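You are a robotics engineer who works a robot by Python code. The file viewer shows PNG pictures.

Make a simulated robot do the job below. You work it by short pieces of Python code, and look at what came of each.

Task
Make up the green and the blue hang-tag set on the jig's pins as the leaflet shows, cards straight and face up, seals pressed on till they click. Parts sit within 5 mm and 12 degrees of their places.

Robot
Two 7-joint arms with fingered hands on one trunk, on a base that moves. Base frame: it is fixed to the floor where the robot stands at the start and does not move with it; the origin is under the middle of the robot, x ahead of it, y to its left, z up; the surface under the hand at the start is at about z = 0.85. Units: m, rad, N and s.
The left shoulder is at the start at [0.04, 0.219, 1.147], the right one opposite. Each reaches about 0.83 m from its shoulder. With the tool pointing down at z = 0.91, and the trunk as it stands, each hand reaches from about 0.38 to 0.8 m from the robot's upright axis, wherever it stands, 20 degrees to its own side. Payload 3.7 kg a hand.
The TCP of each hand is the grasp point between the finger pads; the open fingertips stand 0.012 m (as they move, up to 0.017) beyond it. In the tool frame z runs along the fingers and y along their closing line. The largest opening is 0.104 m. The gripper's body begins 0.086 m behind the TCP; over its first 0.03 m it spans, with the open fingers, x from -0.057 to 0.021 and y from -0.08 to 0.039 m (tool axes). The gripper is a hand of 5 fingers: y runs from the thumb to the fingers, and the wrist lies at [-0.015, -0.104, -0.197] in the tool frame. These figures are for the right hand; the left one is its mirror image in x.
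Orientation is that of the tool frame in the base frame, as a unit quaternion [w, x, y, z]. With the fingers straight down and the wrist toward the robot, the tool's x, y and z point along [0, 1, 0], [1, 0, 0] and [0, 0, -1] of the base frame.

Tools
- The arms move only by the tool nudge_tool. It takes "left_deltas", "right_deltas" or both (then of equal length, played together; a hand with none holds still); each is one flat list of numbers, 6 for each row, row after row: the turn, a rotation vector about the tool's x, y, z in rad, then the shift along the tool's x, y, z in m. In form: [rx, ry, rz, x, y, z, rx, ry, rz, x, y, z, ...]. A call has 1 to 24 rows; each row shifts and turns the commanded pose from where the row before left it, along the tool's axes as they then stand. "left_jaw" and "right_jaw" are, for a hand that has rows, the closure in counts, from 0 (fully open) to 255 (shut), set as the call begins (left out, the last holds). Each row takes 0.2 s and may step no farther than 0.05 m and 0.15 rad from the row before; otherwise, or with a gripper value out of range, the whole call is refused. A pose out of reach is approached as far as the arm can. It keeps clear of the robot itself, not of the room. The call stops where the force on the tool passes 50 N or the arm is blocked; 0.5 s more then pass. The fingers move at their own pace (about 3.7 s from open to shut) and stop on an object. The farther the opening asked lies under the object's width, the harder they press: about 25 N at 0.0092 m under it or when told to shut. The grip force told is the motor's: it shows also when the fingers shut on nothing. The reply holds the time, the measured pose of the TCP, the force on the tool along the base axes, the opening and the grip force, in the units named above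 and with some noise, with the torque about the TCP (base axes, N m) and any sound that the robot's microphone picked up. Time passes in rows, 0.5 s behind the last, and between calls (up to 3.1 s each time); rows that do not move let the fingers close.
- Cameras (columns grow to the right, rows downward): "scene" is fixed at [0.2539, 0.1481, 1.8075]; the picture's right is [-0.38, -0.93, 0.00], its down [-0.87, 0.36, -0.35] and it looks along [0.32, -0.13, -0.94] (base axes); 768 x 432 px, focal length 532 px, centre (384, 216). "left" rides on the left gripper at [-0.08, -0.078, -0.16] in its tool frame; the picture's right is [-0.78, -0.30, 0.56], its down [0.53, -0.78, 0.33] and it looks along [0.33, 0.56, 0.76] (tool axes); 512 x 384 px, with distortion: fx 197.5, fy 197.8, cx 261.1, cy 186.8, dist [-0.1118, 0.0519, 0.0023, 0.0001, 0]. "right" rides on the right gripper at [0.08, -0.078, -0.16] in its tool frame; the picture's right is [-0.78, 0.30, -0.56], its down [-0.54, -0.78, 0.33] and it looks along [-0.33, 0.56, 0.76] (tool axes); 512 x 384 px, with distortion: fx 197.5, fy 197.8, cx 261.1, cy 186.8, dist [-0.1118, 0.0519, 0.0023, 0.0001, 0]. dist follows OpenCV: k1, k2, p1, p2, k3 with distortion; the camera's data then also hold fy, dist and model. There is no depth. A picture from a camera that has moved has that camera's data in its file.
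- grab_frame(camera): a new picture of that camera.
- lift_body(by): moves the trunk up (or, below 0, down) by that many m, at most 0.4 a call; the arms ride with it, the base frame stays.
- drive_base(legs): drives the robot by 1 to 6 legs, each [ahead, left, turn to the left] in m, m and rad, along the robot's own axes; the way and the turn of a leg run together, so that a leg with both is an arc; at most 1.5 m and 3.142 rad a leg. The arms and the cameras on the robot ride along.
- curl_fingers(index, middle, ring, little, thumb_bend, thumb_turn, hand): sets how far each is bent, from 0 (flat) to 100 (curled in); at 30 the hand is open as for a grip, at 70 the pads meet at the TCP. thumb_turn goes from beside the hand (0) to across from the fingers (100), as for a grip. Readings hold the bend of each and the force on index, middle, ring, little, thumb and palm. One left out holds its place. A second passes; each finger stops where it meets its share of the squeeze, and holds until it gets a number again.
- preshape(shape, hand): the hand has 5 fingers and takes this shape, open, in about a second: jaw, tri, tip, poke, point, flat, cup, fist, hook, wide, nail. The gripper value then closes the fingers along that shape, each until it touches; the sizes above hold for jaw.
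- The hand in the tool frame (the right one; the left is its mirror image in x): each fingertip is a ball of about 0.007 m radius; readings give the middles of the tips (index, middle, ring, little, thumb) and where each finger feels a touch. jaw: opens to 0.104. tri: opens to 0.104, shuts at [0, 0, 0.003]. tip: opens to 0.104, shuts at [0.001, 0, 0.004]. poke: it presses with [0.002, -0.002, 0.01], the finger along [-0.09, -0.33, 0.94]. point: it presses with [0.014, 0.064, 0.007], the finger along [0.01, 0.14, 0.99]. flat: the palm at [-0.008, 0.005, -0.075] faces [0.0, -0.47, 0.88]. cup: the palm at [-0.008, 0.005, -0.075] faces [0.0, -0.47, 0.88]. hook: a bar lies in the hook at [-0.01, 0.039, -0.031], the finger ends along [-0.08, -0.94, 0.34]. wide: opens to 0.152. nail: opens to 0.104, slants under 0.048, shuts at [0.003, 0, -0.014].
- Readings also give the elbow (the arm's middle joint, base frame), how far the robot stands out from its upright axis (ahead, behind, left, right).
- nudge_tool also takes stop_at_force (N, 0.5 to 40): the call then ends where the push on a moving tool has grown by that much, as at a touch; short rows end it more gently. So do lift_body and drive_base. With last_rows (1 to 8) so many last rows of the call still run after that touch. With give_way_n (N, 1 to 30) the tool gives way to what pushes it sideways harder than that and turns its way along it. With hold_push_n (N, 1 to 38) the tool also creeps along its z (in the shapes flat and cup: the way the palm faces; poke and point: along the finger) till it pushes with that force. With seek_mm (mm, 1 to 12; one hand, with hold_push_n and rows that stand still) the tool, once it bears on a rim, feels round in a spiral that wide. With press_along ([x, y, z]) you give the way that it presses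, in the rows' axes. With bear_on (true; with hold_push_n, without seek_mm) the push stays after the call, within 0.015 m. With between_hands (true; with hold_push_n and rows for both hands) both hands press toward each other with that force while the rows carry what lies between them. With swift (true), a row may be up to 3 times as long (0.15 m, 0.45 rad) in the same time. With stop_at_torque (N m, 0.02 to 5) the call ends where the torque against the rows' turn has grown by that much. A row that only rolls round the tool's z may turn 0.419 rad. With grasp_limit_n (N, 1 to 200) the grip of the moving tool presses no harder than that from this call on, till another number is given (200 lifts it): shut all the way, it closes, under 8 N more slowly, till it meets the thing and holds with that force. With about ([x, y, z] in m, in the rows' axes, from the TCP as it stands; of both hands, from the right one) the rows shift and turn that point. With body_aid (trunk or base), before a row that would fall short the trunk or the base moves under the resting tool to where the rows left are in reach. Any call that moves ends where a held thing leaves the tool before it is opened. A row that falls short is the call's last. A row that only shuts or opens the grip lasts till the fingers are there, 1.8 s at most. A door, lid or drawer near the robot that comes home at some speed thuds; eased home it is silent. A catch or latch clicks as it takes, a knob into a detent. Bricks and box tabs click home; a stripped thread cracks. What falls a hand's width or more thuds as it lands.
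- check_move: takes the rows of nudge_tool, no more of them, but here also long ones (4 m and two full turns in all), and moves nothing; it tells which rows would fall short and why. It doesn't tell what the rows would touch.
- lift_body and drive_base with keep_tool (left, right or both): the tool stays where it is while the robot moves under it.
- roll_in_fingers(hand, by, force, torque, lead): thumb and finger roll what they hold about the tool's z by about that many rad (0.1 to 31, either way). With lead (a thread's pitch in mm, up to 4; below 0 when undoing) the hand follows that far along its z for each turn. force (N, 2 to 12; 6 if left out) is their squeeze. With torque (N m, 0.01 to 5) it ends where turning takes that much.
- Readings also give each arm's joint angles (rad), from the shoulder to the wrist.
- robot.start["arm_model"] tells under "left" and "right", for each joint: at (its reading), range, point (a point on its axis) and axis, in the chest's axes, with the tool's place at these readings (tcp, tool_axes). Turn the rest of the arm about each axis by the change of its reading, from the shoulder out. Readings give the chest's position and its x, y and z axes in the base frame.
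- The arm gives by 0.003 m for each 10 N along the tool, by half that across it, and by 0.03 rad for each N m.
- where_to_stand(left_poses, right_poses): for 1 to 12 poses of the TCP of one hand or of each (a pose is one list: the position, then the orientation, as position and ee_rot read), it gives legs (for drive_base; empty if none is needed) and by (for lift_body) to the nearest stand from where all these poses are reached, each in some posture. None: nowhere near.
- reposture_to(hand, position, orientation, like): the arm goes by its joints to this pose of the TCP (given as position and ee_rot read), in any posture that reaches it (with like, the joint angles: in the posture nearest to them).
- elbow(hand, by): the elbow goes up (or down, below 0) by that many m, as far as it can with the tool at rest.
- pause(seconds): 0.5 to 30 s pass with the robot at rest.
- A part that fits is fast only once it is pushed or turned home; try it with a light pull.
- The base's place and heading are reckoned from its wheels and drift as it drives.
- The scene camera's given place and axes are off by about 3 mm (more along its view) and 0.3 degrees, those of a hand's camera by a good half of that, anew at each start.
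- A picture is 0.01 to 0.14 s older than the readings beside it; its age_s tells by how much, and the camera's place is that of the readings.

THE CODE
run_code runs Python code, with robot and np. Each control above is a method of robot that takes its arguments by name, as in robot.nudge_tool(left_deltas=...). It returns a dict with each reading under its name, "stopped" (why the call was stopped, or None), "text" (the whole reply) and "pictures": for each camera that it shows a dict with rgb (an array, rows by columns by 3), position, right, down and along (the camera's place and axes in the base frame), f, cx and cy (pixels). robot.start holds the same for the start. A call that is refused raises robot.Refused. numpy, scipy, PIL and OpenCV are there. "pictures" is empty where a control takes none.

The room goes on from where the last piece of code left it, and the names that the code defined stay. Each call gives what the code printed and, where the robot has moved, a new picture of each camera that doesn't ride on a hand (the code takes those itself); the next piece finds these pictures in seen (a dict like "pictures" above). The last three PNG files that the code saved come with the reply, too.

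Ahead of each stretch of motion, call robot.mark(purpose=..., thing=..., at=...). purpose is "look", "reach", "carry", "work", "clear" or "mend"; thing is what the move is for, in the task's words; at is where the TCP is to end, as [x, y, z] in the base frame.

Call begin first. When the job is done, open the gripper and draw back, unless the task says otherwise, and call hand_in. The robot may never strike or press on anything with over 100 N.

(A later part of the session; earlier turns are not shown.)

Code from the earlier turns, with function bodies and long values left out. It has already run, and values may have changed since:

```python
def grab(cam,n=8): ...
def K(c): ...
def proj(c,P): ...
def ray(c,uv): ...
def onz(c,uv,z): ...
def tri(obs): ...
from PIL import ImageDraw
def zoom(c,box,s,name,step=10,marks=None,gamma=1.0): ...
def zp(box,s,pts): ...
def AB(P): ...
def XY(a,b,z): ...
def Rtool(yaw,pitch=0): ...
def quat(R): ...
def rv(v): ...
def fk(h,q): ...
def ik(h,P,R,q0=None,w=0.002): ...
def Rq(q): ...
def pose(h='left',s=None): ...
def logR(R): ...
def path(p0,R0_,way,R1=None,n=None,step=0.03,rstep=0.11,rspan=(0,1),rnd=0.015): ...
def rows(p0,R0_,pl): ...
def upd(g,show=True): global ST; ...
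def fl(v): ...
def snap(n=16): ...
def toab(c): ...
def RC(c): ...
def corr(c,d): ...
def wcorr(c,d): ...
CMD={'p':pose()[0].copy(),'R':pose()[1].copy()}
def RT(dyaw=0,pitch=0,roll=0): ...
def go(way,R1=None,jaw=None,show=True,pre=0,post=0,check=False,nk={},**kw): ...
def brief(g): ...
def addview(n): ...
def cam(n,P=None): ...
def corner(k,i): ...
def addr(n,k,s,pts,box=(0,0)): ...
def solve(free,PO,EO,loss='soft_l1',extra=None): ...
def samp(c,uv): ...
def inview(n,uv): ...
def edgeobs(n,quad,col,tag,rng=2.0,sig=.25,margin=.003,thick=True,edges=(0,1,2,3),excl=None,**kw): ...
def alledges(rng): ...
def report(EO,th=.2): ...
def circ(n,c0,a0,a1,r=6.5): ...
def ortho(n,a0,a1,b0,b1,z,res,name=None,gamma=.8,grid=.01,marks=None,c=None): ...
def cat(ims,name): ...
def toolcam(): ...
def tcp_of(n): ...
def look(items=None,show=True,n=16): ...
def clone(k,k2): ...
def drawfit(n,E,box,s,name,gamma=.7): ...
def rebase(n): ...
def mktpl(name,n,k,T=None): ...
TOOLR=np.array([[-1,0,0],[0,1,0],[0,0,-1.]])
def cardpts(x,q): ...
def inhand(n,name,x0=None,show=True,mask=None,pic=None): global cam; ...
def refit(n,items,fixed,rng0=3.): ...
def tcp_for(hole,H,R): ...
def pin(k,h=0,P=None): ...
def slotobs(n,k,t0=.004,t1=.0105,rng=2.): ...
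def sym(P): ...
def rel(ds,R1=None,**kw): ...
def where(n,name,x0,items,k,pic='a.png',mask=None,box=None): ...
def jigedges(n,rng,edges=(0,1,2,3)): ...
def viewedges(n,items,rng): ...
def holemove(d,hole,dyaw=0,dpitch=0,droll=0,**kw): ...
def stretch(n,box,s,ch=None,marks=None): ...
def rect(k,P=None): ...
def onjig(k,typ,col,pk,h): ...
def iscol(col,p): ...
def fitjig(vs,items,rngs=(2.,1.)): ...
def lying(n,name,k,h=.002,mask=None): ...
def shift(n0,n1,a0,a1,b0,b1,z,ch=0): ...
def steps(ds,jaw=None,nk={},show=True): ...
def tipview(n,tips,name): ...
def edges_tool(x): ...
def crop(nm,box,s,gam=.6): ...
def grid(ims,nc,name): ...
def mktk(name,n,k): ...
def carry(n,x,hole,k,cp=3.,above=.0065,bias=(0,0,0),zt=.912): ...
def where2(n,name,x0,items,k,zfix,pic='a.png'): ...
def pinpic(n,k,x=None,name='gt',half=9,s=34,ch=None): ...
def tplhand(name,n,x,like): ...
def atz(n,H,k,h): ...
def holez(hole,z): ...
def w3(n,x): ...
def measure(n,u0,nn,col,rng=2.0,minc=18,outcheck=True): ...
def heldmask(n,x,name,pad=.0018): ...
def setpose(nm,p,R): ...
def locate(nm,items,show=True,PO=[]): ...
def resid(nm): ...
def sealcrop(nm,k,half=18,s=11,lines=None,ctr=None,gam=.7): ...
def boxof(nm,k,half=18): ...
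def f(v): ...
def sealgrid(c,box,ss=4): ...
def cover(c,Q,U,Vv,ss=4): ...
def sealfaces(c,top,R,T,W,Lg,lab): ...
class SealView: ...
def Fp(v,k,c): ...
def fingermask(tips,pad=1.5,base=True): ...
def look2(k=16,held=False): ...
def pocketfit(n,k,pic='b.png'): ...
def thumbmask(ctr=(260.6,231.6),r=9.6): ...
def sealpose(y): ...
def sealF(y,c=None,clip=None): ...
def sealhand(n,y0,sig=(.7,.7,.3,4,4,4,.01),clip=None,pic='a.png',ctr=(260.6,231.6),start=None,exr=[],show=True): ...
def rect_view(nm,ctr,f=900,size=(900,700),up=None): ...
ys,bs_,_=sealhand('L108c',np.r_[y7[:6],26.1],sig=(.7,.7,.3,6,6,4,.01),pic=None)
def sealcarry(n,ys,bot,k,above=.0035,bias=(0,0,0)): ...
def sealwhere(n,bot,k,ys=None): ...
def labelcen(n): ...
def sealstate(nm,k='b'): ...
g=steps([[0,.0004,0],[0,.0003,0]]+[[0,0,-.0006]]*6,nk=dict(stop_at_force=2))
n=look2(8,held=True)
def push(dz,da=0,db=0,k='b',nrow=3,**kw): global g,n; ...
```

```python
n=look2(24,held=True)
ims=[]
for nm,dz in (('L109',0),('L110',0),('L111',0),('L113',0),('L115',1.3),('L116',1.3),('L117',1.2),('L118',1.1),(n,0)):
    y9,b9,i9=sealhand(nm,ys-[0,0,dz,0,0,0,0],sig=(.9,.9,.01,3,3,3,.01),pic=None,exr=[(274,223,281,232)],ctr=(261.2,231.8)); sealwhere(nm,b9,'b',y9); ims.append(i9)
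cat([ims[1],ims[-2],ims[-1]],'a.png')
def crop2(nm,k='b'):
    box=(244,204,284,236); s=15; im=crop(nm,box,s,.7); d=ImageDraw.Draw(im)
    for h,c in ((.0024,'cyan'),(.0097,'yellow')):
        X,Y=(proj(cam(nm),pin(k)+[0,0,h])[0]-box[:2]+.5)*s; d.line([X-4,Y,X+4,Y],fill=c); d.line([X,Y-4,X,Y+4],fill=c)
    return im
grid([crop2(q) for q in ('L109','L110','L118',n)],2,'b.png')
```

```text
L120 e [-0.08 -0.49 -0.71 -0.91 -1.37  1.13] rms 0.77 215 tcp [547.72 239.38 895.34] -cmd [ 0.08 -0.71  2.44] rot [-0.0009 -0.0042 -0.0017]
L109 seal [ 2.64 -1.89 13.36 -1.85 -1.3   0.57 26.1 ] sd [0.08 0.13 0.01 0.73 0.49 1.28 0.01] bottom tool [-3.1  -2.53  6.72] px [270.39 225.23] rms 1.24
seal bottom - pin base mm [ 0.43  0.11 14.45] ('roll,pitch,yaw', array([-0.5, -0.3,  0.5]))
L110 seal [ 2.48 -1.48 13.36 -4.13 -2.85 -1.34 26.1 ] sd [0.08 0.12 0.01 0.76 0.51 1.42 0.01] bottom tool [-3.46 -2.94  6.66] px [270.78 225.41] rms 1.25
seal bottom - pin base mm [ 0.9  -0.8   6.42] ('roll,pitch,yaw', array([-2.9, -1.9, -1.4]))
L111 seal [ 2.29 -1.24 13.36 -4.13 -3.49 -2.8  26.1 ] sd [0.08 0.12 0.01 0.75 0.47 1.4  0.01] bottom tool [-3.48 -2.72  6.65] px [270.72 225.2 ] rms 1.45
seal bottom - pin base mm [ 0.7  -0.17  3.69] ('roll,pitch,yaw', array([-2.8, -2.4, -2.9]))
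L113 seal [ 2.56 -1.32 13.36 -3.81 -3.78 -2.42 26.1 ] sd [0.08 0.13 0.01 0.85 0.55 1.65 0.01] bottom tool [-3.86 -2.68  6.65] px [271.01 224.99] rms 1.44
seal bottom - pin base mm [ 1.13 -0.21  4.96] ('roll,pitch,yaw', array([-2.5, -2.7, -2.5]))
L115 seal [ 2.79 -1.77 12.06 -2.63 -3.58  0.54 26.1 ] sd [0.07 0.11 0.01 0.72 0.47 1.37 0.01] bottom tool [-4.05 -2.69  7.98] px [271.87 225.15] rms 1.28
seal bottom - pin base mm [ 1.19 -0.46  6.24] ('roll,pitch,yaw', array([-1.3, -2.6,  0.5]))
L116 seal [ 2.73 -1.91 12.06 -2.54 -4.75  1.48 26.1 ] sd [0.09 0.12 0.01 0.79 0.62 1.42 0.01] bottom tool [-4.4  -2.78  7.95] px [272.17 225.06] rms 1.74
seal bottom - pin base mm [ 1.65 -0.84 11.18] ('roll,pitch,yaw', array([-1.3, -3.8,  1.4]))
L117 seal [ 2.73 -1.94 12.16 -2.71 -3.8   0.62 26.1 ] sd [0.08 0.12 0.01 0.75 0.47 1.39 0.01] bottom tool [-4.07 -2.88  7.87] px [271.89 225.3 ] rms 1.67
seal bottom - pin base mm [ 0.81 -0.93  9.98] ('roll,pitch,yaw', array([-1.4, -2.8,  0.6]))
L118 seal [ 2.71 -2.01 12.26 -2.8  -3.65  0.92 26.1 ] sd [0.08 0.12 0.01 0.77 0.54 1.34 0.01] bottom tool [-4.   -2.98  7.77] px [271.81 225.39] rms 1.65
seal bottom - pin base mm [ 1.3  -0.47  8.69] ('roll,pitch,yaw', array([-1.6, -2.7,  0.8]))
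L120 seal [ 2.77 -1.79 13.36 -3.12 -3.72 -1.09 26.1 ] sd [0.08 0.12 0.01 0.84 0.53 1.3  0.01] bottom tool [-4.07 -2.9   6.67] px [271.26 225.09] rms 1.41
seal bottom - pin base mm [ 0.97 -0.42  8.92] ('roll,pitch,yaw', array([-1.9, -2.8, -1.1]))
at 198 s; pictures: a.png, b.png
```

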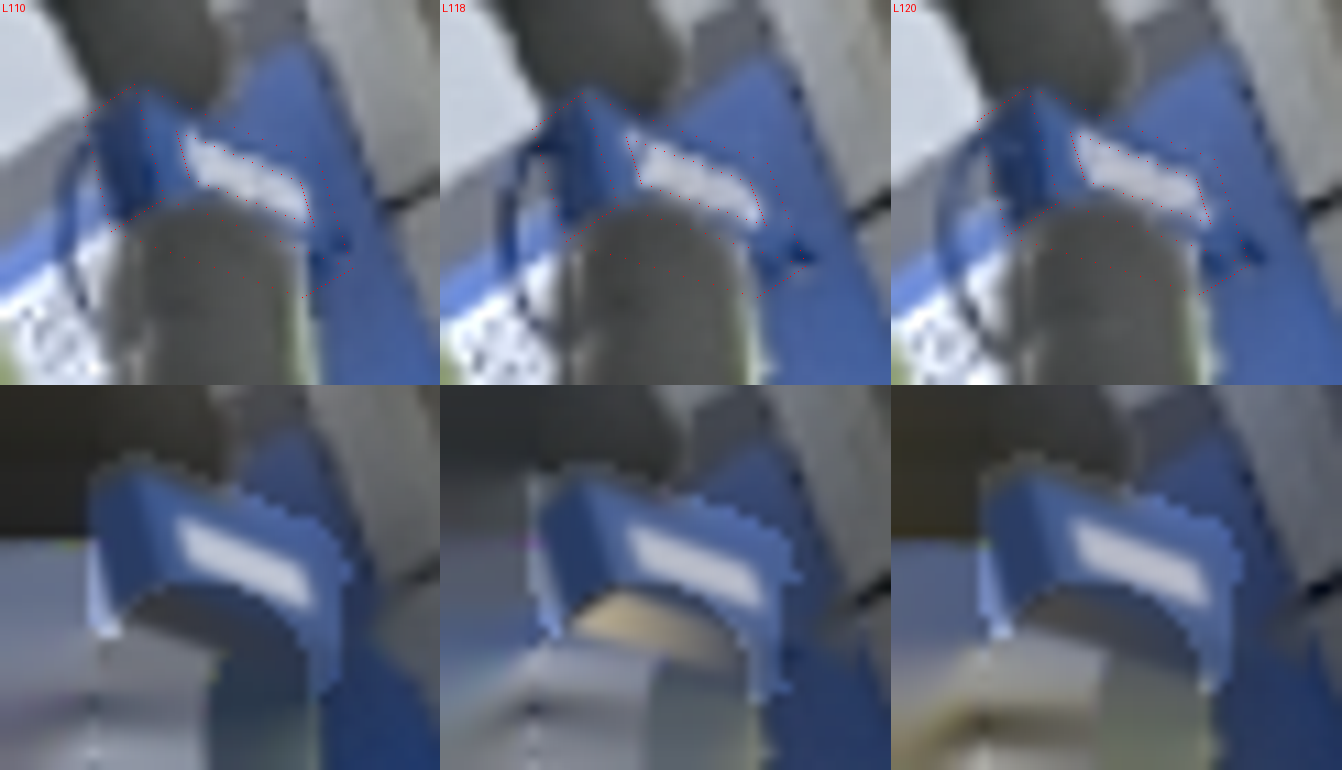

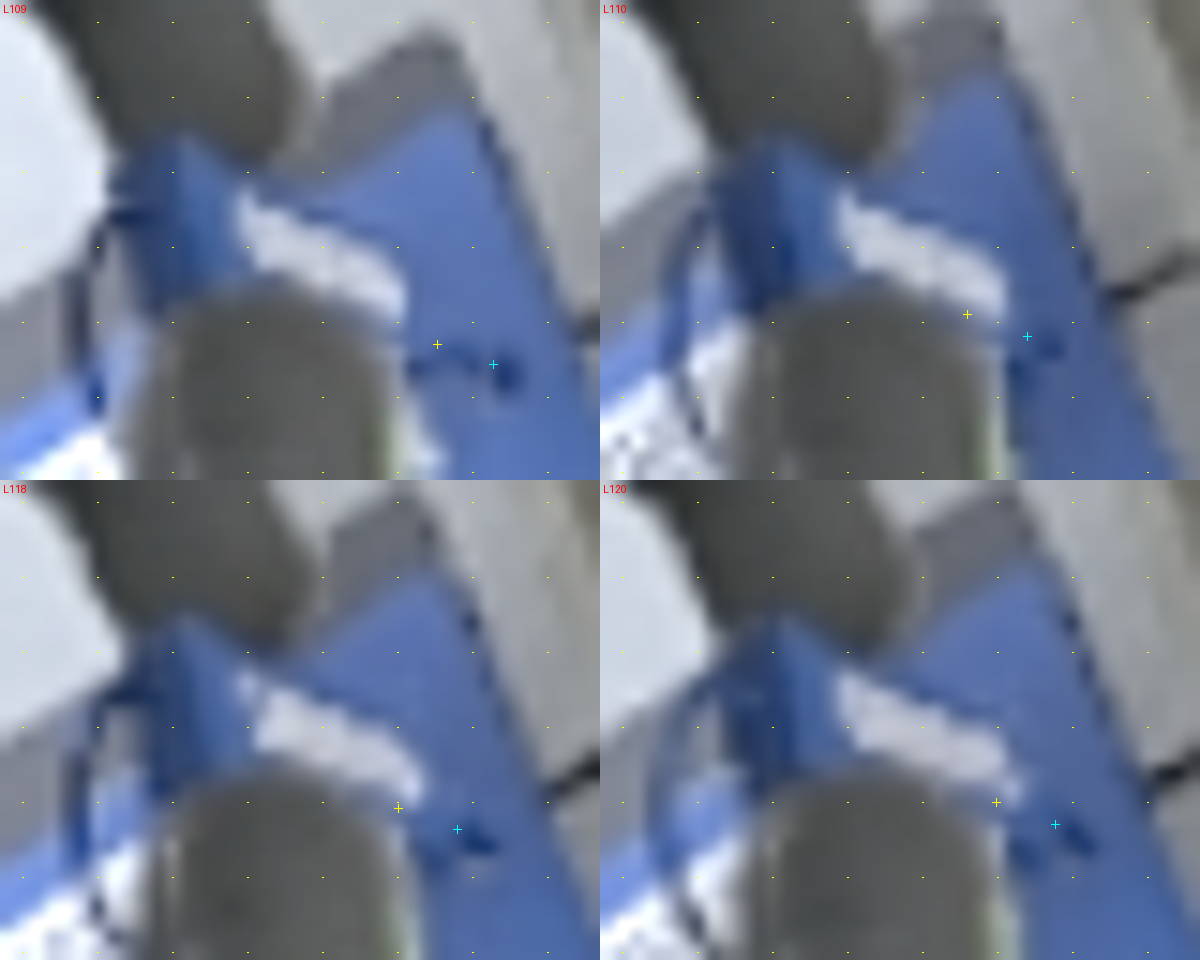

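```python
n0=n
g=steps([[0,0,.0006],[0,.0002,.0003],[-.0001,.0002,0],[-.0001,.0002,0],[0,0,-.0003],[0,0,0],[0,0,0],[0,0,0]])
n=look2(12,held=True); sealstate(n)
def sfit(nm,dz=0,k='b',y0=None):
    y9,b9,i9=sealhand(nm,(ys if y0 is None else y0)-[0,0,dz,0,0,0,0],sig=(.9,.9,.01,3,3,3,.01),pic='a.png',exr=[(274,223,281,232)],ctr=(261.2,231.8)); sealwhere(nm,b9,k,y9); return y9,b9
sfit(n,.3)
grid([crop2(q) for q in (n0,n)],2,'b.png')
```

```text
t 199.3 stopped None ab [0.5468 0.2408 0.8947] err mm [-0.7  0.1  1.2] rot [0. 0. 0.]
  F [0.8, 0.6, -0.4] w 0.0045 gf 8.0 ff [7.4, 0.0, 0.0, 0.1, 7.3, 0.0] q [1.819, 0.428, -2.059, 1.904, 1.367, -1.738, 2.658] chest [0.1601, -0.1257, 1.1464]
  tips [[-0.0043, 0.0078, -0.0127], [0.0091, -0.0032, -0.0578], [-0.0038, -0.013, -0.0144]]
  >> left_mean force: [0.19, 0.0, -0.19]
  >> left_touch: [[-0.003, 0.0034, -0.0107], -, -, -, [-0.0017, -0.0065, -0.0131]]
  >> right_mean force: [-0.17, 0.26, 0.1]
L121 e [ 0.   -0.2   0.15 -0.82 -2.51  1.84] rms 0.72 222 tcp [547.09 240.31 894.98] -cmd [-0.36 -0.39  1.48] rot [-0.0005 -0.0021 -0.0025]
L121 label [265.53 221.22] diff to fixed [-3.4  -1.41] tcp z 894.98
L121 seal [ 2.96 -2.32 13.06 -2.46 -3.36  0.89 26.1 ] sd [0.08 0.12 0.01 0.76 0.5  1.32 0.01] bottom tool [-4.15 -3.18  6.99] px [271.59 225.35] rms 1.48
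seal bottom - pin base mm [0.4  0.24 8.22] ('roll,pitch,yaw', array([-1.2, -2.4,  0.9]))
at 201 s; pictures: scene, a.png, b.png
```

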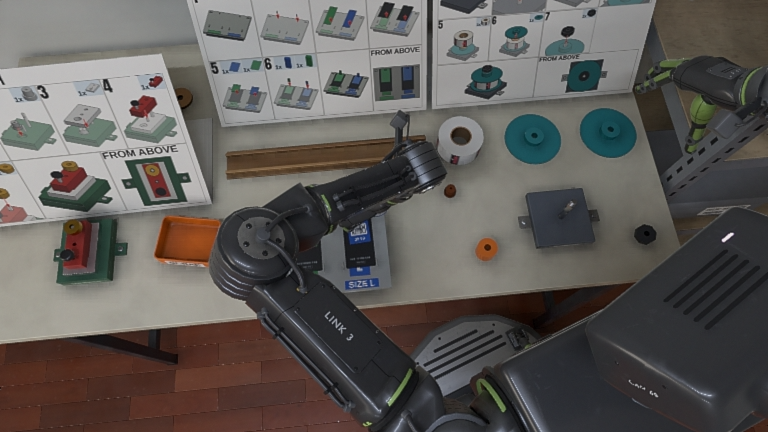

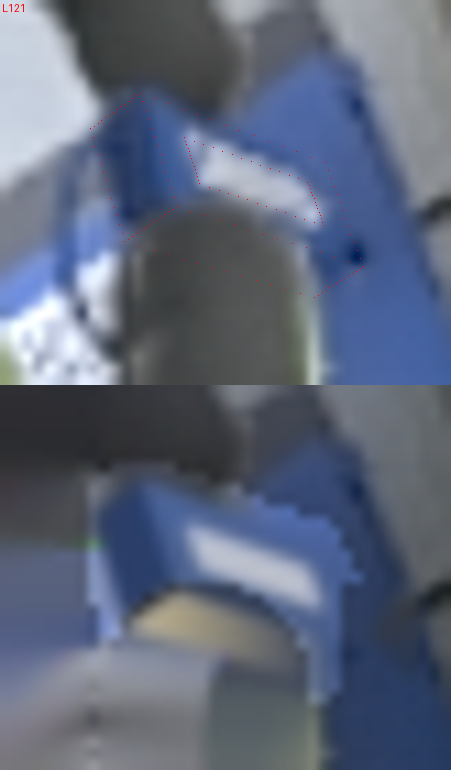

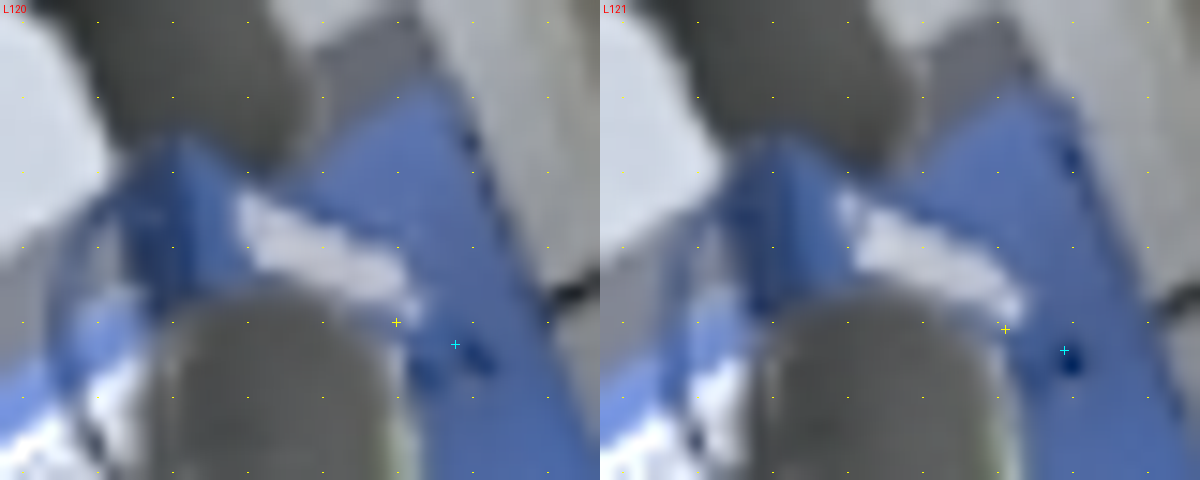

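```python
push(-3.0,da=.3,nrow=4,nk=dict(stop_at_force=9)); sfit(n,.8)
```

```text
t 203.4 stopped None ab [0.546  0.2413 0.8905] err mm [-1.7  0.6  0. ] rot [0. 0. 0.]
  F [-0.2, -0.6, 0.4] w 0.0045 gf 7.7 ff [7.1, 0.1, 0.1, 0.0, 7.4, 0.1] q [1.813, 0.428, -2.063, 1.902, 1.361, -1.735, 2.66] chest [0.1601, -0.1257, 1.1464]
  tips [[-0.0043, 0.0078, -0.0127], [0.0091, -0.0032, -0.0578], [-0.0038, -0.013, -0.0144]]
  >> left_mean force: [0.24, -0.37, -0.13]
  >> left_touch: [[-0.0034, 0.0039, -0.0113], -, -, -, [-0.0018, -0.007, -0.0131]]
  >> right_mean force: [-0.22, 0.11, -0.18]
L122 e [ 0.11  0.24 -0.68  0.54 -0.61  0.89] rms 0.71 228 tcp [547.05 240.37 892.19] -cmd [-0.69 -0.33  1.69] rot [-0.0015 -0.002  -0.0009]
L122 label [265.55 221.23] diff to fixed [-1.78 -0.8 ] tcp z 892.19
L122 seal [ 2.7  -2.02 12.56 -3.02 -3.85  0.46 26.1 ] sd [0.08 0.12 0.01 0.8  0.54 1.34 0.01] bottom tool [-4.05 -3.08  7.47] px [271.73 225.4 ] rms 1.21
seal bottom - pin base mm [0.25 0.41 4.95] ('roll,pitch,yaw', array([-1.7, -2.9,  0.4]))
at 203 s; pictures: scene, b.png, a.png
```

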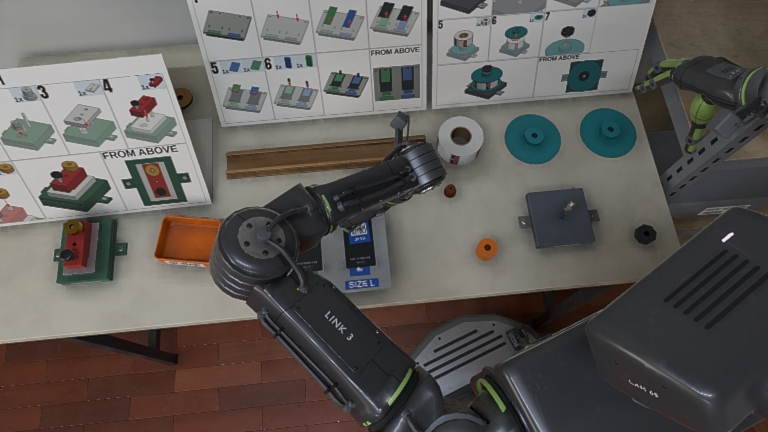

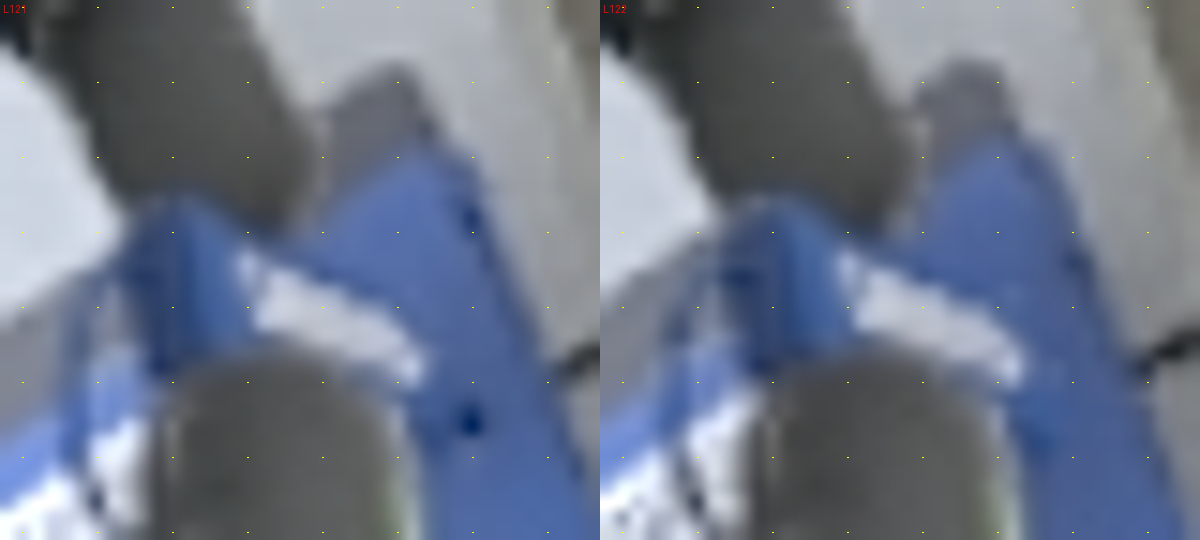

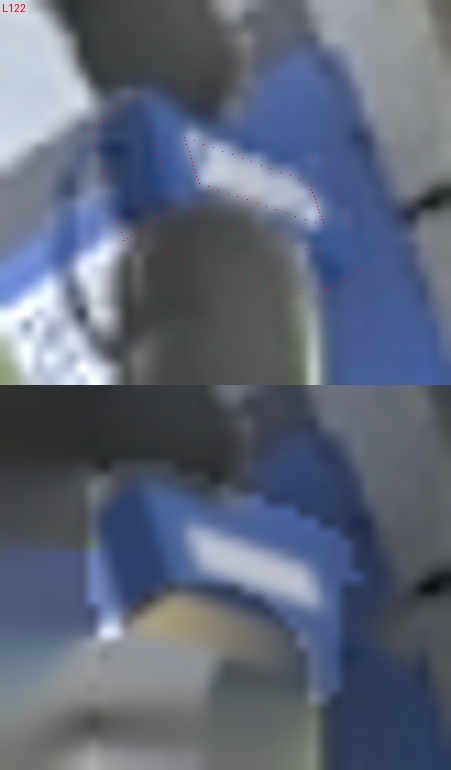

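```python
robot.mark(purpose='work',thing='blue seal',at=fl(CMD['p']-[0,0,.003]))
push(-1.8,da=.6,db=-.8,nrow=4); sfit(n,.8)
```

```text
t 204.9 stopped None ab [0.5473 0.2402 0.8908] err mm [-1.1  0.3  2.1] rot [-0.002   0.0003 -0.    ]
  F [0.7, 0.3, 0.9] w 0.0043 gf 7.3 ff [7.5, 0.0, 0.0, 0.1, 7.3, 0.0] q [1.81, 0.424, -2.063, 1.897, 1.36, -1.735, 2.662] chest [0.16, -0.1256, 1.1464]
  tips [[-0.0043, 0.0078, -0.0127], [0.0091, -0.0032, -0.0578], [-0.0038, -0.013, -0.0144]]
  >> left_mean force: [-0.33, -0.02, 0.73]
  >> left_touch: [[-0.0028, 0.0028, -0.0107], -, -, -, [-0.0016, -0.0078, -0.0123]]
  >> right_mean force: [-0.21, 0.1, 0.03]
L123 e [-1.04  0.59 -0.25 -0.16 -0.9   1.16] rms 0.77 209 tcp [547.7  239.92 890.87] -cmd [-0.65  0.02  2.17] rot [-0.0014 -0.0013 -0.0023]
L123 label [265.84 221.41] diff to fixed [-0.01 -0.25] tcp z 890.87
L123 seal [ 2.89 -2.25 12.56 -3.54 -4.43 -0.86 26.1 ] sd [0.08 0.12 0.01 0.78 0.52 1.38 0.01] bottom tool [-4.43 -3.51  7.44] px [272.17 225.6 ] rms 1.17
seal bottom - pin base mm [ 1.28 -0.47  3.64] ('roll,pitch,yaw', array([-2.2, -3.4, -0.9]))
at 205 s; pictures: scene, b.png, a.png
```

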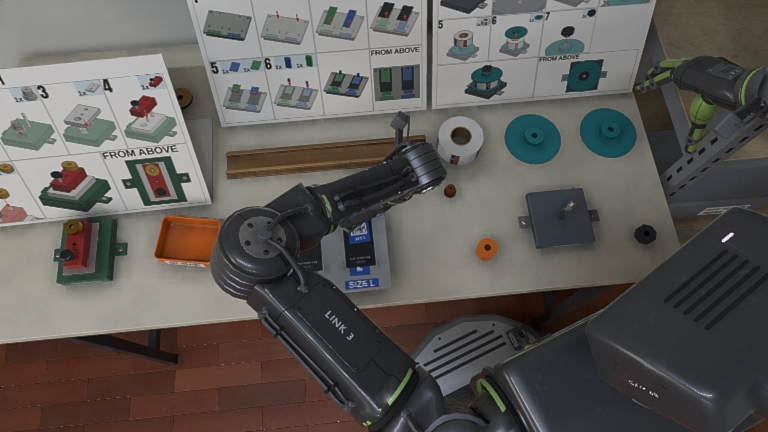

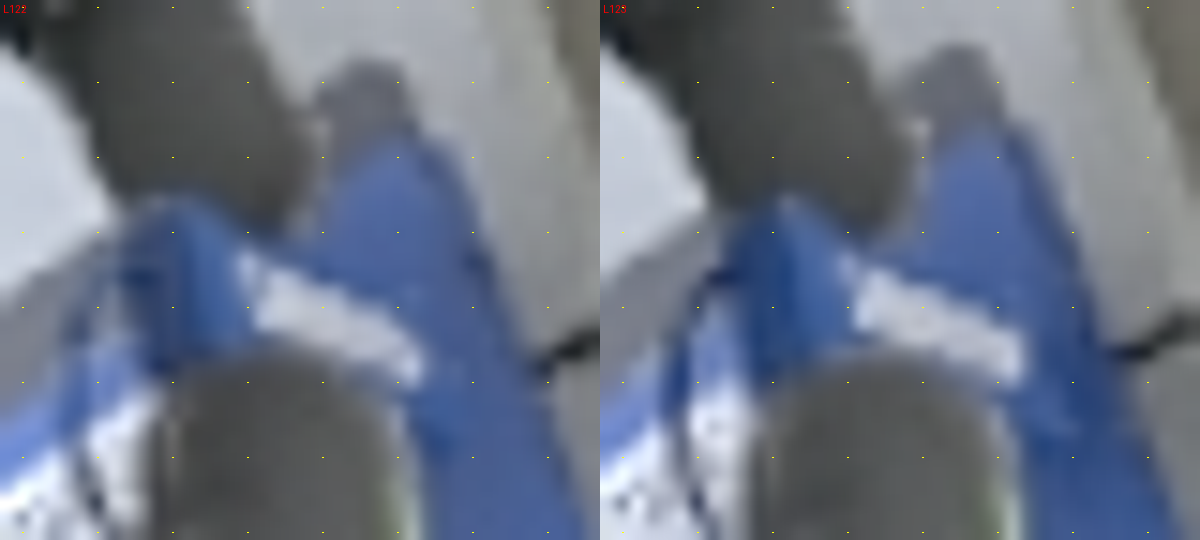

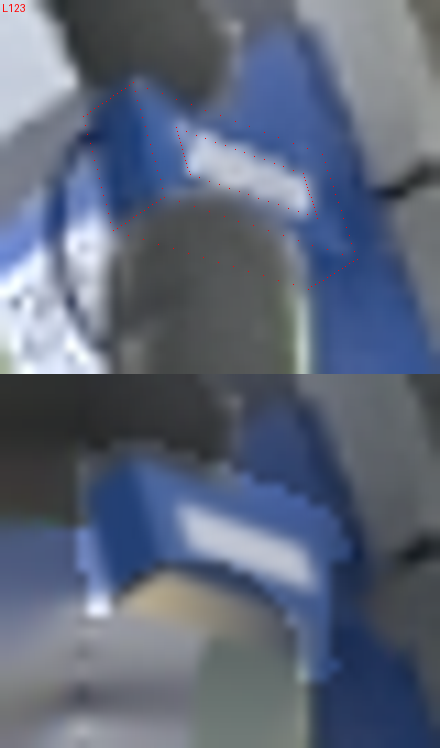

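```python
push(-1.4,nrow=3); sfit(n,.5)
```

```text
t 206.2 stopped None ab [0.5484 0.2403 0.8894] err mm [0.  0.4 2.1] rot [-0.0043 -0.0014 -0.0001]
  F [-1.2, -0.7, 3.8] w 0.0043 gf 7.5 ff [8.4, 0.0, 0.0, 0.0, 9.1, 0.0] q [1.808, 0.422, -2.063, 1.895, 1.358, -1.733, 2.662] chest [0.1602, -0.1246, 1.1467]
  tips [[-0.0043, 0.0078, -0.0127], [0.0091, -0.0032, -0.0578], [-0.0038, -0.013, -0.0144]]
  >> left_mean force: [-1.19, -0.22, 3.97]
  >> left_touch: [[-0.0021, 0.003, -0.0103], -, -, -, [-0.0032, -0.008, -0.0132]]
  >> right_mean force: [0.42, 0.02, -0.27]
  >> heard: snap
L124 e [ 0.3  -0.53  0.56 -0.43 -1.21  1.16] rms 0.77 209 tcp [548.11 239.34 890.52] -cmd [-0.24 -0.56  3.22] rot [-0.0028 -0.0033 -0.0004]
L124 label [265.56 221.54] diff to fixed [0.43 0.3 ] tcp z 890.52
L124 seal [ 2.83 -2.58 12.86 -1.12 -2.49 -1.01 26.1 ] sd [0.09 0.13 0.01 0.75 0.48 1.56 0.01] bottom tool [-3.7  -2.98  7.22] px [271.28 225.43] rms 1.26
seal bottom - pin base mm [ 0.97 -0.52  3.55] ('roll,pitch,yaw', array([ 0.3, -1.6, -1.1]))
at 206 s; pictures: scene, b.png, a.png
```

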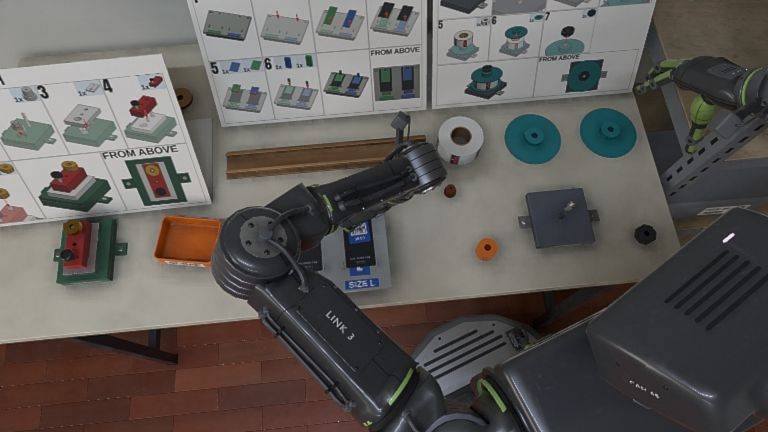

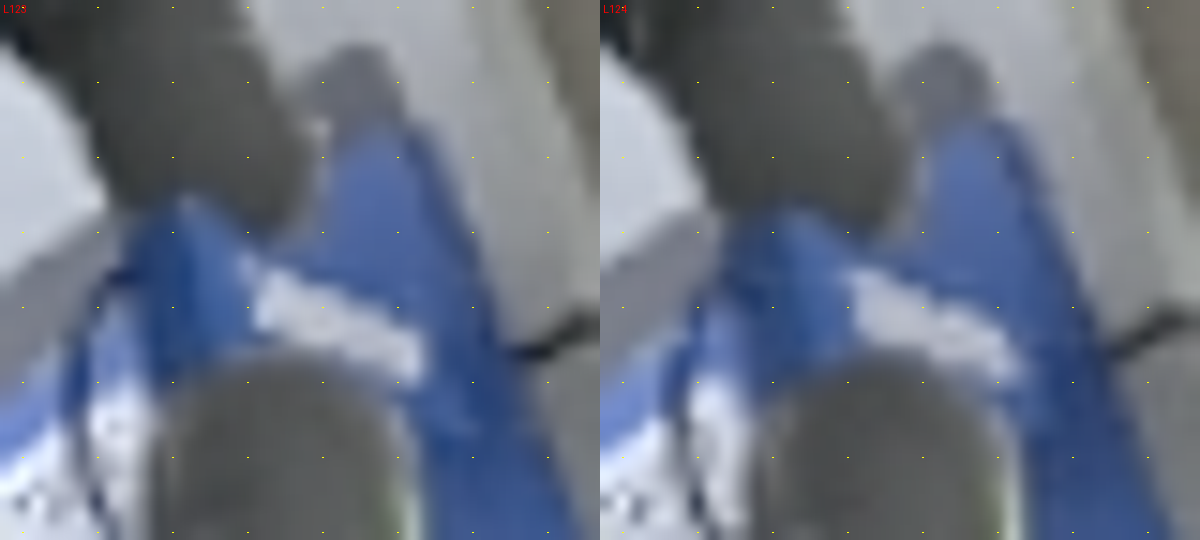

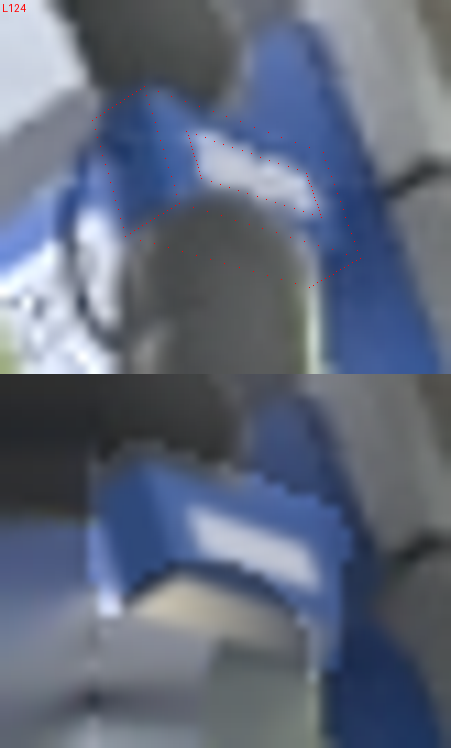

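```python
push(1.7,da=-.2,nrow=5)
```

```text
t 207.9 stopped None ab [0.5487 0.2408 0.8898] err mm [0.5 0.9 0.8] rot [-0.002   0.0003 -0.002 ]
  F [-0.9, 0.3, 0.9] w 0.0038 gf 7.6 ff [8.2, 0.0, 0.1, 0.1, 8.3, 0.1] q [1.808, 0.424, -2.061, 1.895, 1.36, -1.735, 2.66] chest [0.1607, -0.1243, 1.1466]
  tips [[-0.0043, 0.0078, -0.0127], [0.0091, -0.0032, -0.0578], [-0.0038, -0.013, -0.0144]]
  >> left_mean force: [-0.32, -0.29, 0.69]
  >> left_touch: [[-0.0028, 0.0044, -0.011], -, -, -, [-0.0023, -0.0064, -0.0116]]
  >> right_mean force: [-0.26, -0.05, -0.09]
  >> heard: pop
L125 e [-0.8   0.72 -0.85 -1.04 -0.88 -0.55] rms 0.76 209 tcp [548.31 239.84 890.78] -cmd [ 0.17 -0.06  1.78] rot [-0.0019 -0.0013 -0.0012]
L125 label [265.54 221.31] diff to fixed [ 0.29 -0.57] tcp z 890.78
at 208 s; pictures: scene, b.png
```

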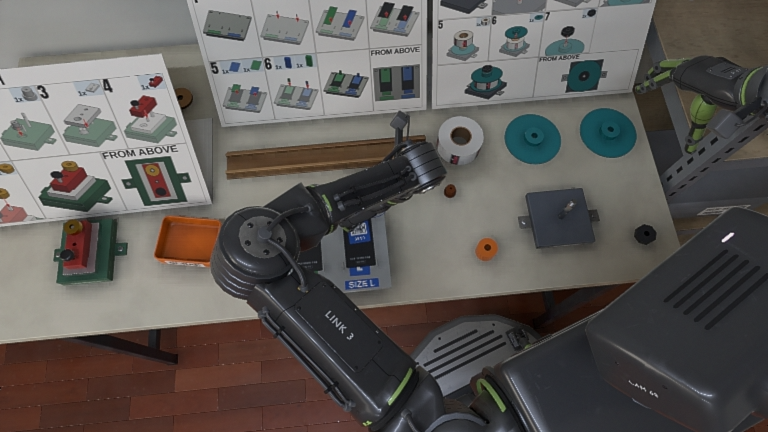

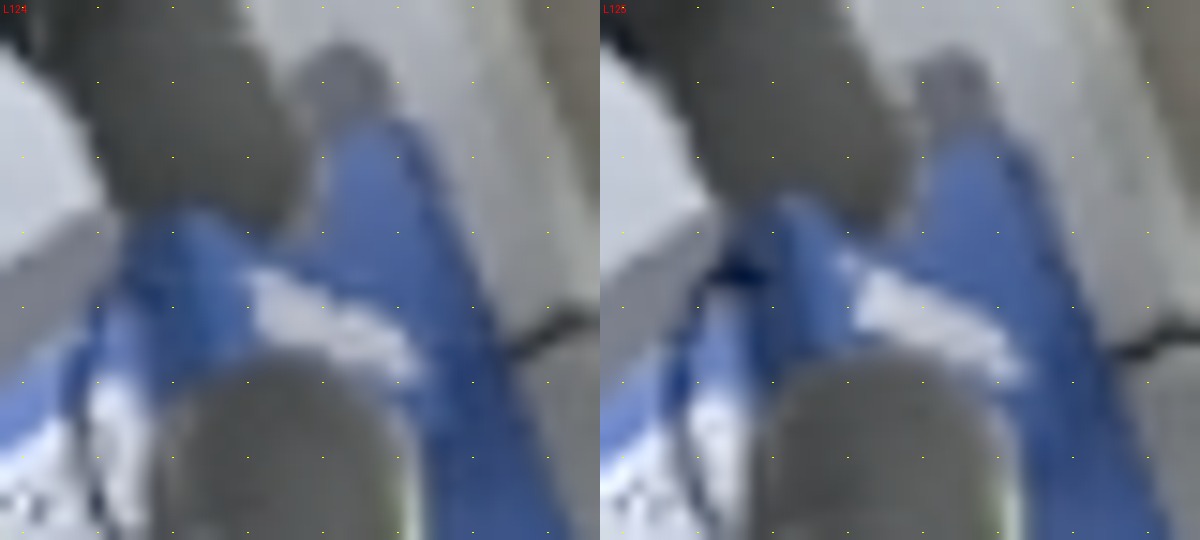

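```python
for nm,dz in (('L110',0),('L111',0),('L122',.8),('L123',.9),('L124',.6),('L125',.7)):
    y9,b9=sfit(nm,dz); p,R=tcp_of(nm); top,Rs=sealpose(y9)
    print('     pinch centre - pin',np.round((p+R@(top-Rs@[0,0,.006])-pin('b'))*1e3,2),'hand roll,pitch,yaw',np.round(np.degrees(logR(R@TOOLR)),2))
print(g['text'][:700])
grid([crop(k,(244,204,280,236),11,.7) for k in ('L122','L123','L124','L125','L110','L111')],3,'b.png')
```

```text
L110 seal [ 2.48 -1.48 13.36 -4.13 -2.85 -1.34 26.1 ] sd [0.08 0.12 0.01 0.76 0.51 1.42 0.01] bottom tool [-3.46 -2.94  6.66] px [270.78 225.41] rms 1.25
seal bottom - pin base mm [ 0.9  -0.8   6.42] ('roll,pitch,yaw', array([-2.9, -1.9, -1.4]))
     pinch centre - pin [ 0.24  0.22 26.48] hand roll,pitch,yaw [ 1.23  0.93 -0.05]
L111 seal [ 2.29 -1.24 13.36 -4.13 -3.49 -2.8  26.1 ] sd [0.08 0.12 0.01 0.75 0.47 1.4  0.01] bottom tool [-3.48 -2.72  6.65] px [270.72 225.2 ] rms 1.45
seal bottom - pin base mm [ 0.7  -0.17  3.69] ('roll,pitch,yaw', array([-2.8, -2.4, -2.9]))
     pinch centre - pin [-0.13  0.83 23.75] hand roll,pitch,yaw [ 1.36  1.02 -0.09]
L122 seal [ 2.7  -2.02 12.56 -3.02 -3.85  0.46 26.1 ] sd [0.08 0.12 0.01 0.8  0.54 1.34 0.01] bottom tool [-4.05 -3.08  7.47] px [271.73 225.4 ] rms 1.21
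seal bottom - pin base mm [0.25 0.41 4.95] ('roll,pitch,yaw', array([-1.7, -2.9,  0.4]))
     pinch centre - pin [-0.75  1.   25.02] hand roll,pitch,yaw [ 1.31  1.   -0.09]
L123 seal [ 2.83 -2.21 12.46 -3.57 -4.49 -0.64 26.1 ] sd [0.08 0.12 0.01 0.76 0.48 1.35 0.01] bottom tool [-4.4  -3.47  7.54] px [272.18 225.6 ] rms 1.18
seal bottom - pin base mm [ 1.24 -0.43  3.54] ('roll,pitch,yaw', array([-2.3, -3.4, -0.7]))
     pinch centre - pin [ 0.03  0.37 23.59] hand roll,pitch,yaw [ 1.31  1.03 -0.01]
L124 seal [ 2.79 -2.5  12.76 -0.9  -2.44 -1.62 26.1 ] sd [0.09 0.14 0.01 0.78 0.52 1.62 0.01] bottom tool [-3.64 -2.82  7.32] px [271.23 225.34] rms 1.18
seal bottom - pin base mm [ 0.9  -0.36  3.45] ('roll,pitch,yaw', array([ 0.5, -1.5, -1.8]))
     pinch centre - pin [ 0.37 -0.52 23.54] hand roll,pitch,yaw [ 1.39  0.92 -0.12]
L125 seal [ 2.92 -2.07 12.66 -2.07 -1.69 -0.96 26.1 ] sd [0.09 0.14 0.01 0.8  0.55 1.4  0.01] bottom tool [-3.5  -2.8   7.42] px [271.17 225.4 ] rms 1.29
seal bottom - pin base mm [0.96 0.16 3.6 ] ('roll,pitch,yaw', array([-0.7, -0.6, -1. ]))
     pinch centre - pin [ 0.74  0.42 23.7 ] hand roll,pitch,yaw [ 1.33  1.04 -0.07]
t: 207.9
left_position: [0.5951, 0.0699, 0.8898]
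left_ee_rot: [-0.008, 0.148, 0.989, 0.013]
left_ft_force: [-0.9, 0.3, 0.9]
left_mean force: [-0.32, -0.29, 0.69]
left_moment: [0.02, 0.0, -0.03]
left_width: 0.0038
left_gripper_force: 7.6
left_shape: nail
left_bend: [75.0, 100.0, 100.0, 100.0, 50.0, 100.0]
left_finger forces: [8.2, 0.0, 0.1, 0.1, 8.3, 0.1]
left_fingertips: [[-0.0043, 0.0078, -0.0127], [0.0091, -0.0032, -0.0578], [0.0246, -0.0062, -0.0645], [0.0374, -0.0058, -0.0707], [-0.0038, -0.013, -0.0144]]
left_touch: [[-0.0028, 0.0044, -0.011], -, -, -, [-0.0023, -0.0064, -0.0116]]
left_joint angles: [1.808, 0.424, -2.061, 1.895, 1.36, -1.735, 2.66]
left_elbow: [0.4717, 0.2285, 1.2058]
r
at 208 s; pictures: a.png, b.png
```

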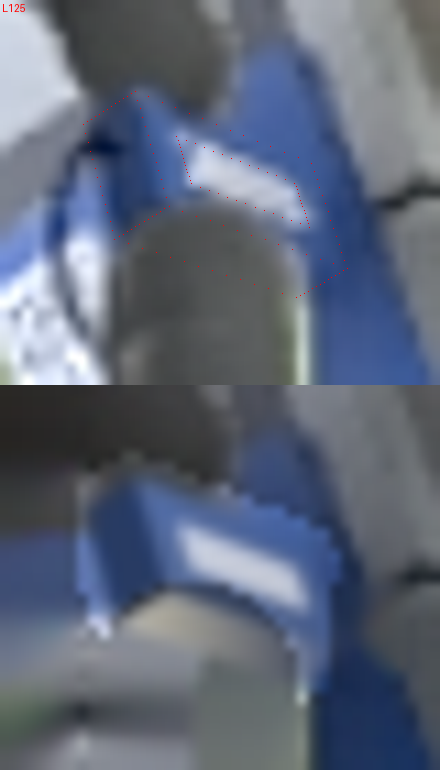

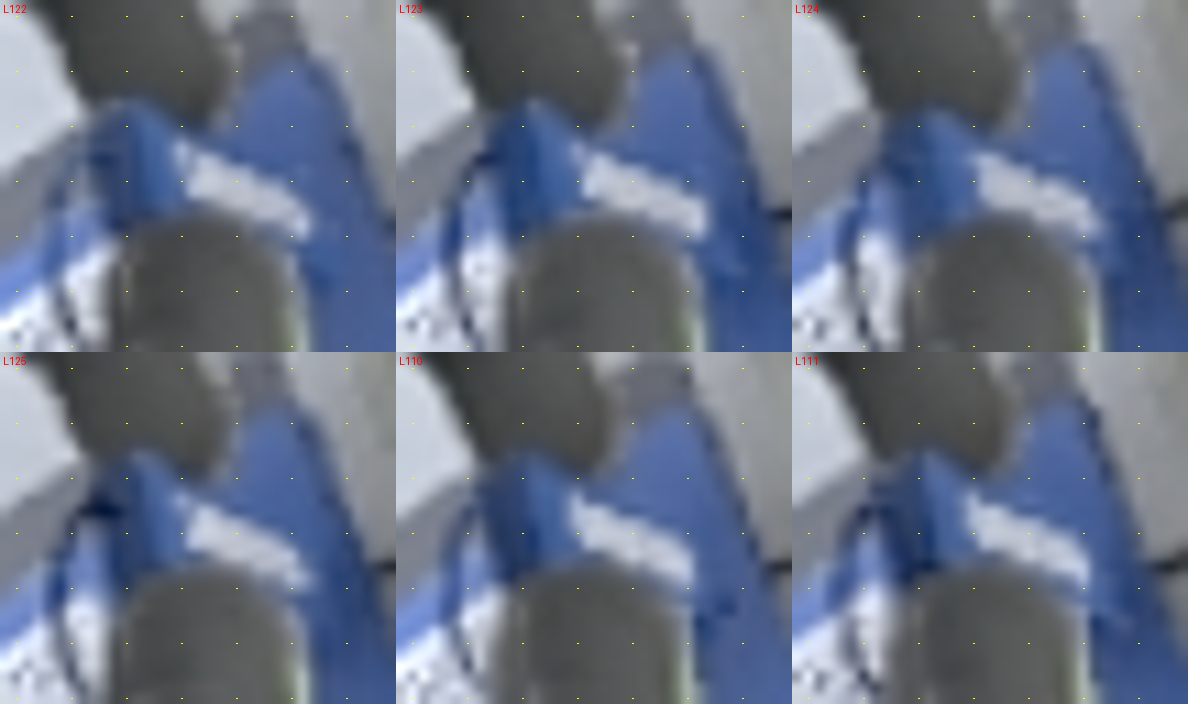

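```python
def pinchoff(nm,dz,k='b'):
    y9,b9=sfit(nm,dz,k); p,R=tcp_of(nm); top,Rs=sealpose(y9); P=p+R@(top-Rs@[0,0,.006])-pin(k)
    print('     pinch centre - pin',np.round(P*1e3,2)); return P
robot.mark(purpose='mend',thing='blue seal',at=fl(CMD['p']-[0,0,.001]))
g=steps([[0,0,.001],[-.0001,-.0002,.0015],[-.0001,-.0003,.001],[-.0001,-.0002,0],[0,0,-.0008],[0,0,-.0012],[0,0,-.0008],[0,0,0],[0,0,0],[0,0,0]],nk=dict(grasp_limit_n=4.5))
n=look2(12,held=True); sealstate(n); pinchoff(n,.7)
grid([crop(q,(244,200,284,236),15,.7) for q in ('L124',n)],2,'b.png')
```

```text
t 210.0 stopped None ab [0.547  0.2393 0.8906] err mm [-0.8  0.1  0.9] rot [-0.0039  0.0006 -0.002 ]
  F [0.4, 0.3, 1.1] w 0.0047 gf 4.2 ff [6.6, 0.0, 0.0, 0.1, 5.7, 0.0] q [1.808, 0.421, -2.058, 1.897, 1.361, -1.738, 2.662] chest [0.1607, -0.1242, 1.1466]
  tips [[-0.0026, 0.0094, -0.0131], [0.0077, -0.0028, -0.0566], [-0.0021, -0.0132, -0.0153]]
  >> left_mean force: [0.07, 0.94, 1.07]
  >> left_touch: [[-0.0024, 0.005, -0.0118], -, -, -, [-0.0018, -0.0076, -0.0138]]
  >> right_mean force: [-0.03, 0.11, -0.09]
L126 e [ 0.25  0.71 -1.05  0.3   0.04  2.71] rms 0.8 200 tcp [548.11 238.56 891.7 ] -cmd [ 0.26 -0.64  2.  ] rot [-0.0017 -0.0025 -0.0019]
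L126 label [264.81 220.8 ] diff to fixed [-0.77  0.01] tcp z 891.7
L126 seal [ 2.24 -1.71 12.66 -0.58 -2.81  2.32 26.1 ] sd [0.08 0.11 0.01 0.76 0.5  1.35 0.01] bottom tool [-3.23 -1.9   7.41] px [270.64 224.73] rms 1.38
seal bottom - pin base mm [ 0.49 -0.22  4.55] ('roll,pitch,yaw', array([ 0.8, -1.9,  2.3]))
     pinch centre - pin [-0.16 -0.5  24.64]
at 210 s; pictures: scene, a.png, b.png
```

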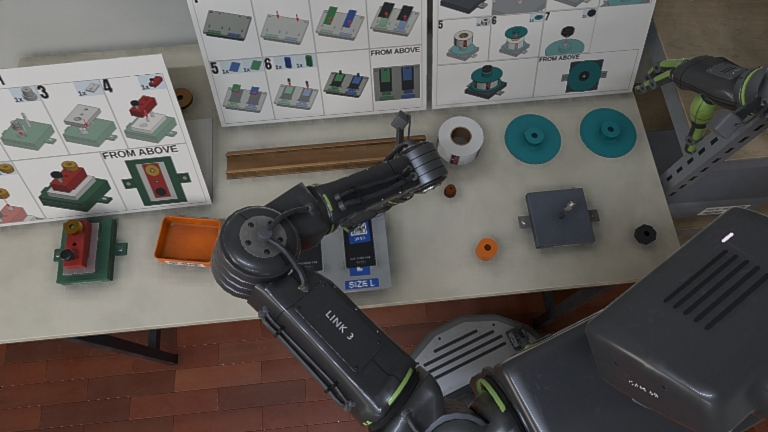

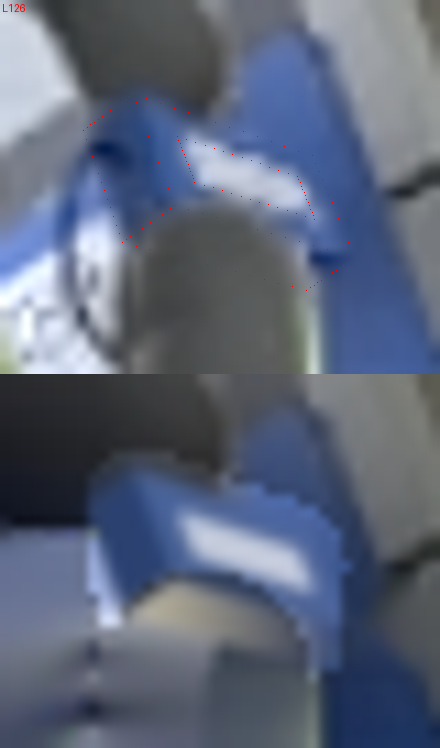

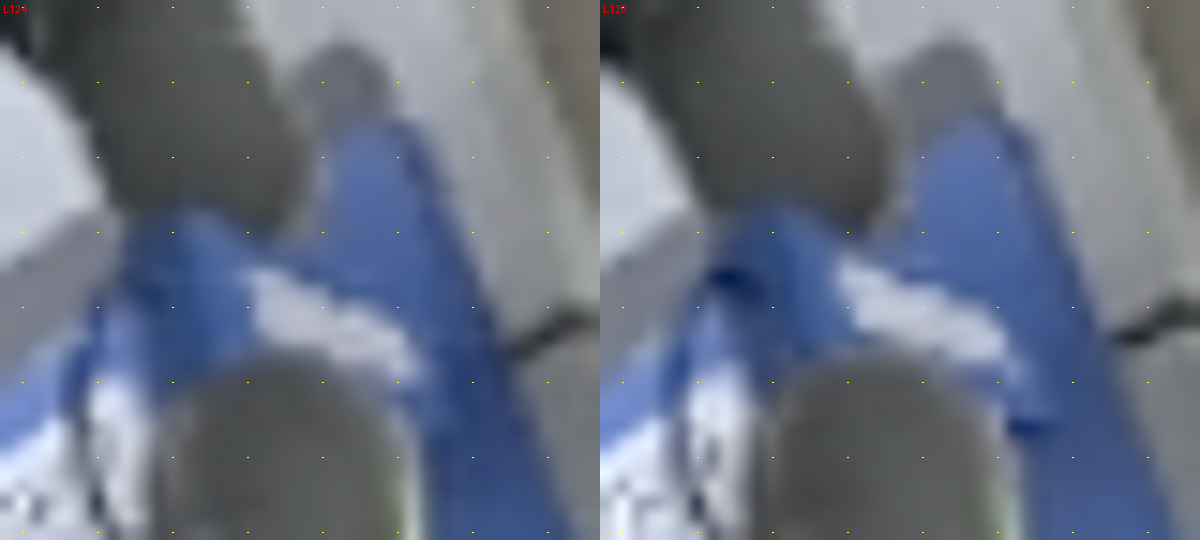

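```python
PC=np.array([-.0024,-.0019,-.0128])
g=holemove([.0003,0,-.001],PC,droll=1.8,n=4,post=3)
n=look2(12,held=True); sealstate(n); pinchoff(n,.4)
grid([crop(q,(244,200,284,236),15,.7) for q in ('L126',n)],2,'b.png')
```

```text
t 211.5 stopped None ab [0.5479 0.2401 0.89  ] err mm [-0.3  0.5  1.2] rot [ 0.0015  0.0025 -0.0016]
  F [0.0, 0.0, 0.4] w 0.0047 gf 4.8 ff [5.7, 0.0, 0.1, 0.1, 5.5, 0.1] q [1.806, 0.405, -2.068, 1.894, 1.354, -1.754, 2.674] chest [0.1608, -0.1242, 1.1476]
  tips [[-0.0026, 0.0094, -0.0131], [0.0077, -0.0028, -0.0566], [-0.0024, -0.0126, -0.0147]]
  >> left_mean force: [0.34, -0.34, -0.29]
  >> left_touch: [[-0.0025, 0.0042, -0.0118], -, -, -, [-0.0019, -0.007, -0.0144]]
  >> right_mean force: [-0.17, 0.32, 0.27]
L127 e [-0.4  -0.34 -0.29 -0.1  -1.15  0.71] rms 0.77 224 tcp [548.22 239.6  890.93] -cmd [0.08 0.   2.15] rot [ 0.0026 -0.0011 -0.0022]
L127 label [265.33 221.1 ] diff to fixed [ 0.08 -0.4 ] tcp z 890.93
L127 seal [ 2.87 -2.26 12.96 -2.68 -3.67  1.6  26.1 ] sd [0.08 0.12 0.01 0.79 0.46 1.37 0.01] bottom tool [-4.17 -3.19  7.08] px [271.65 225.37] rms 1.32
seal bottom - pin base mm [ 1.54 -0.28  3.99] ('roll,pitch,yaw', array([ 0.2, -2.7,  1.5]))
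     pinch centre - pin [ 0.61 -0.36 24.07]
at 212 s; pictures: scene, a.png, b.png
```

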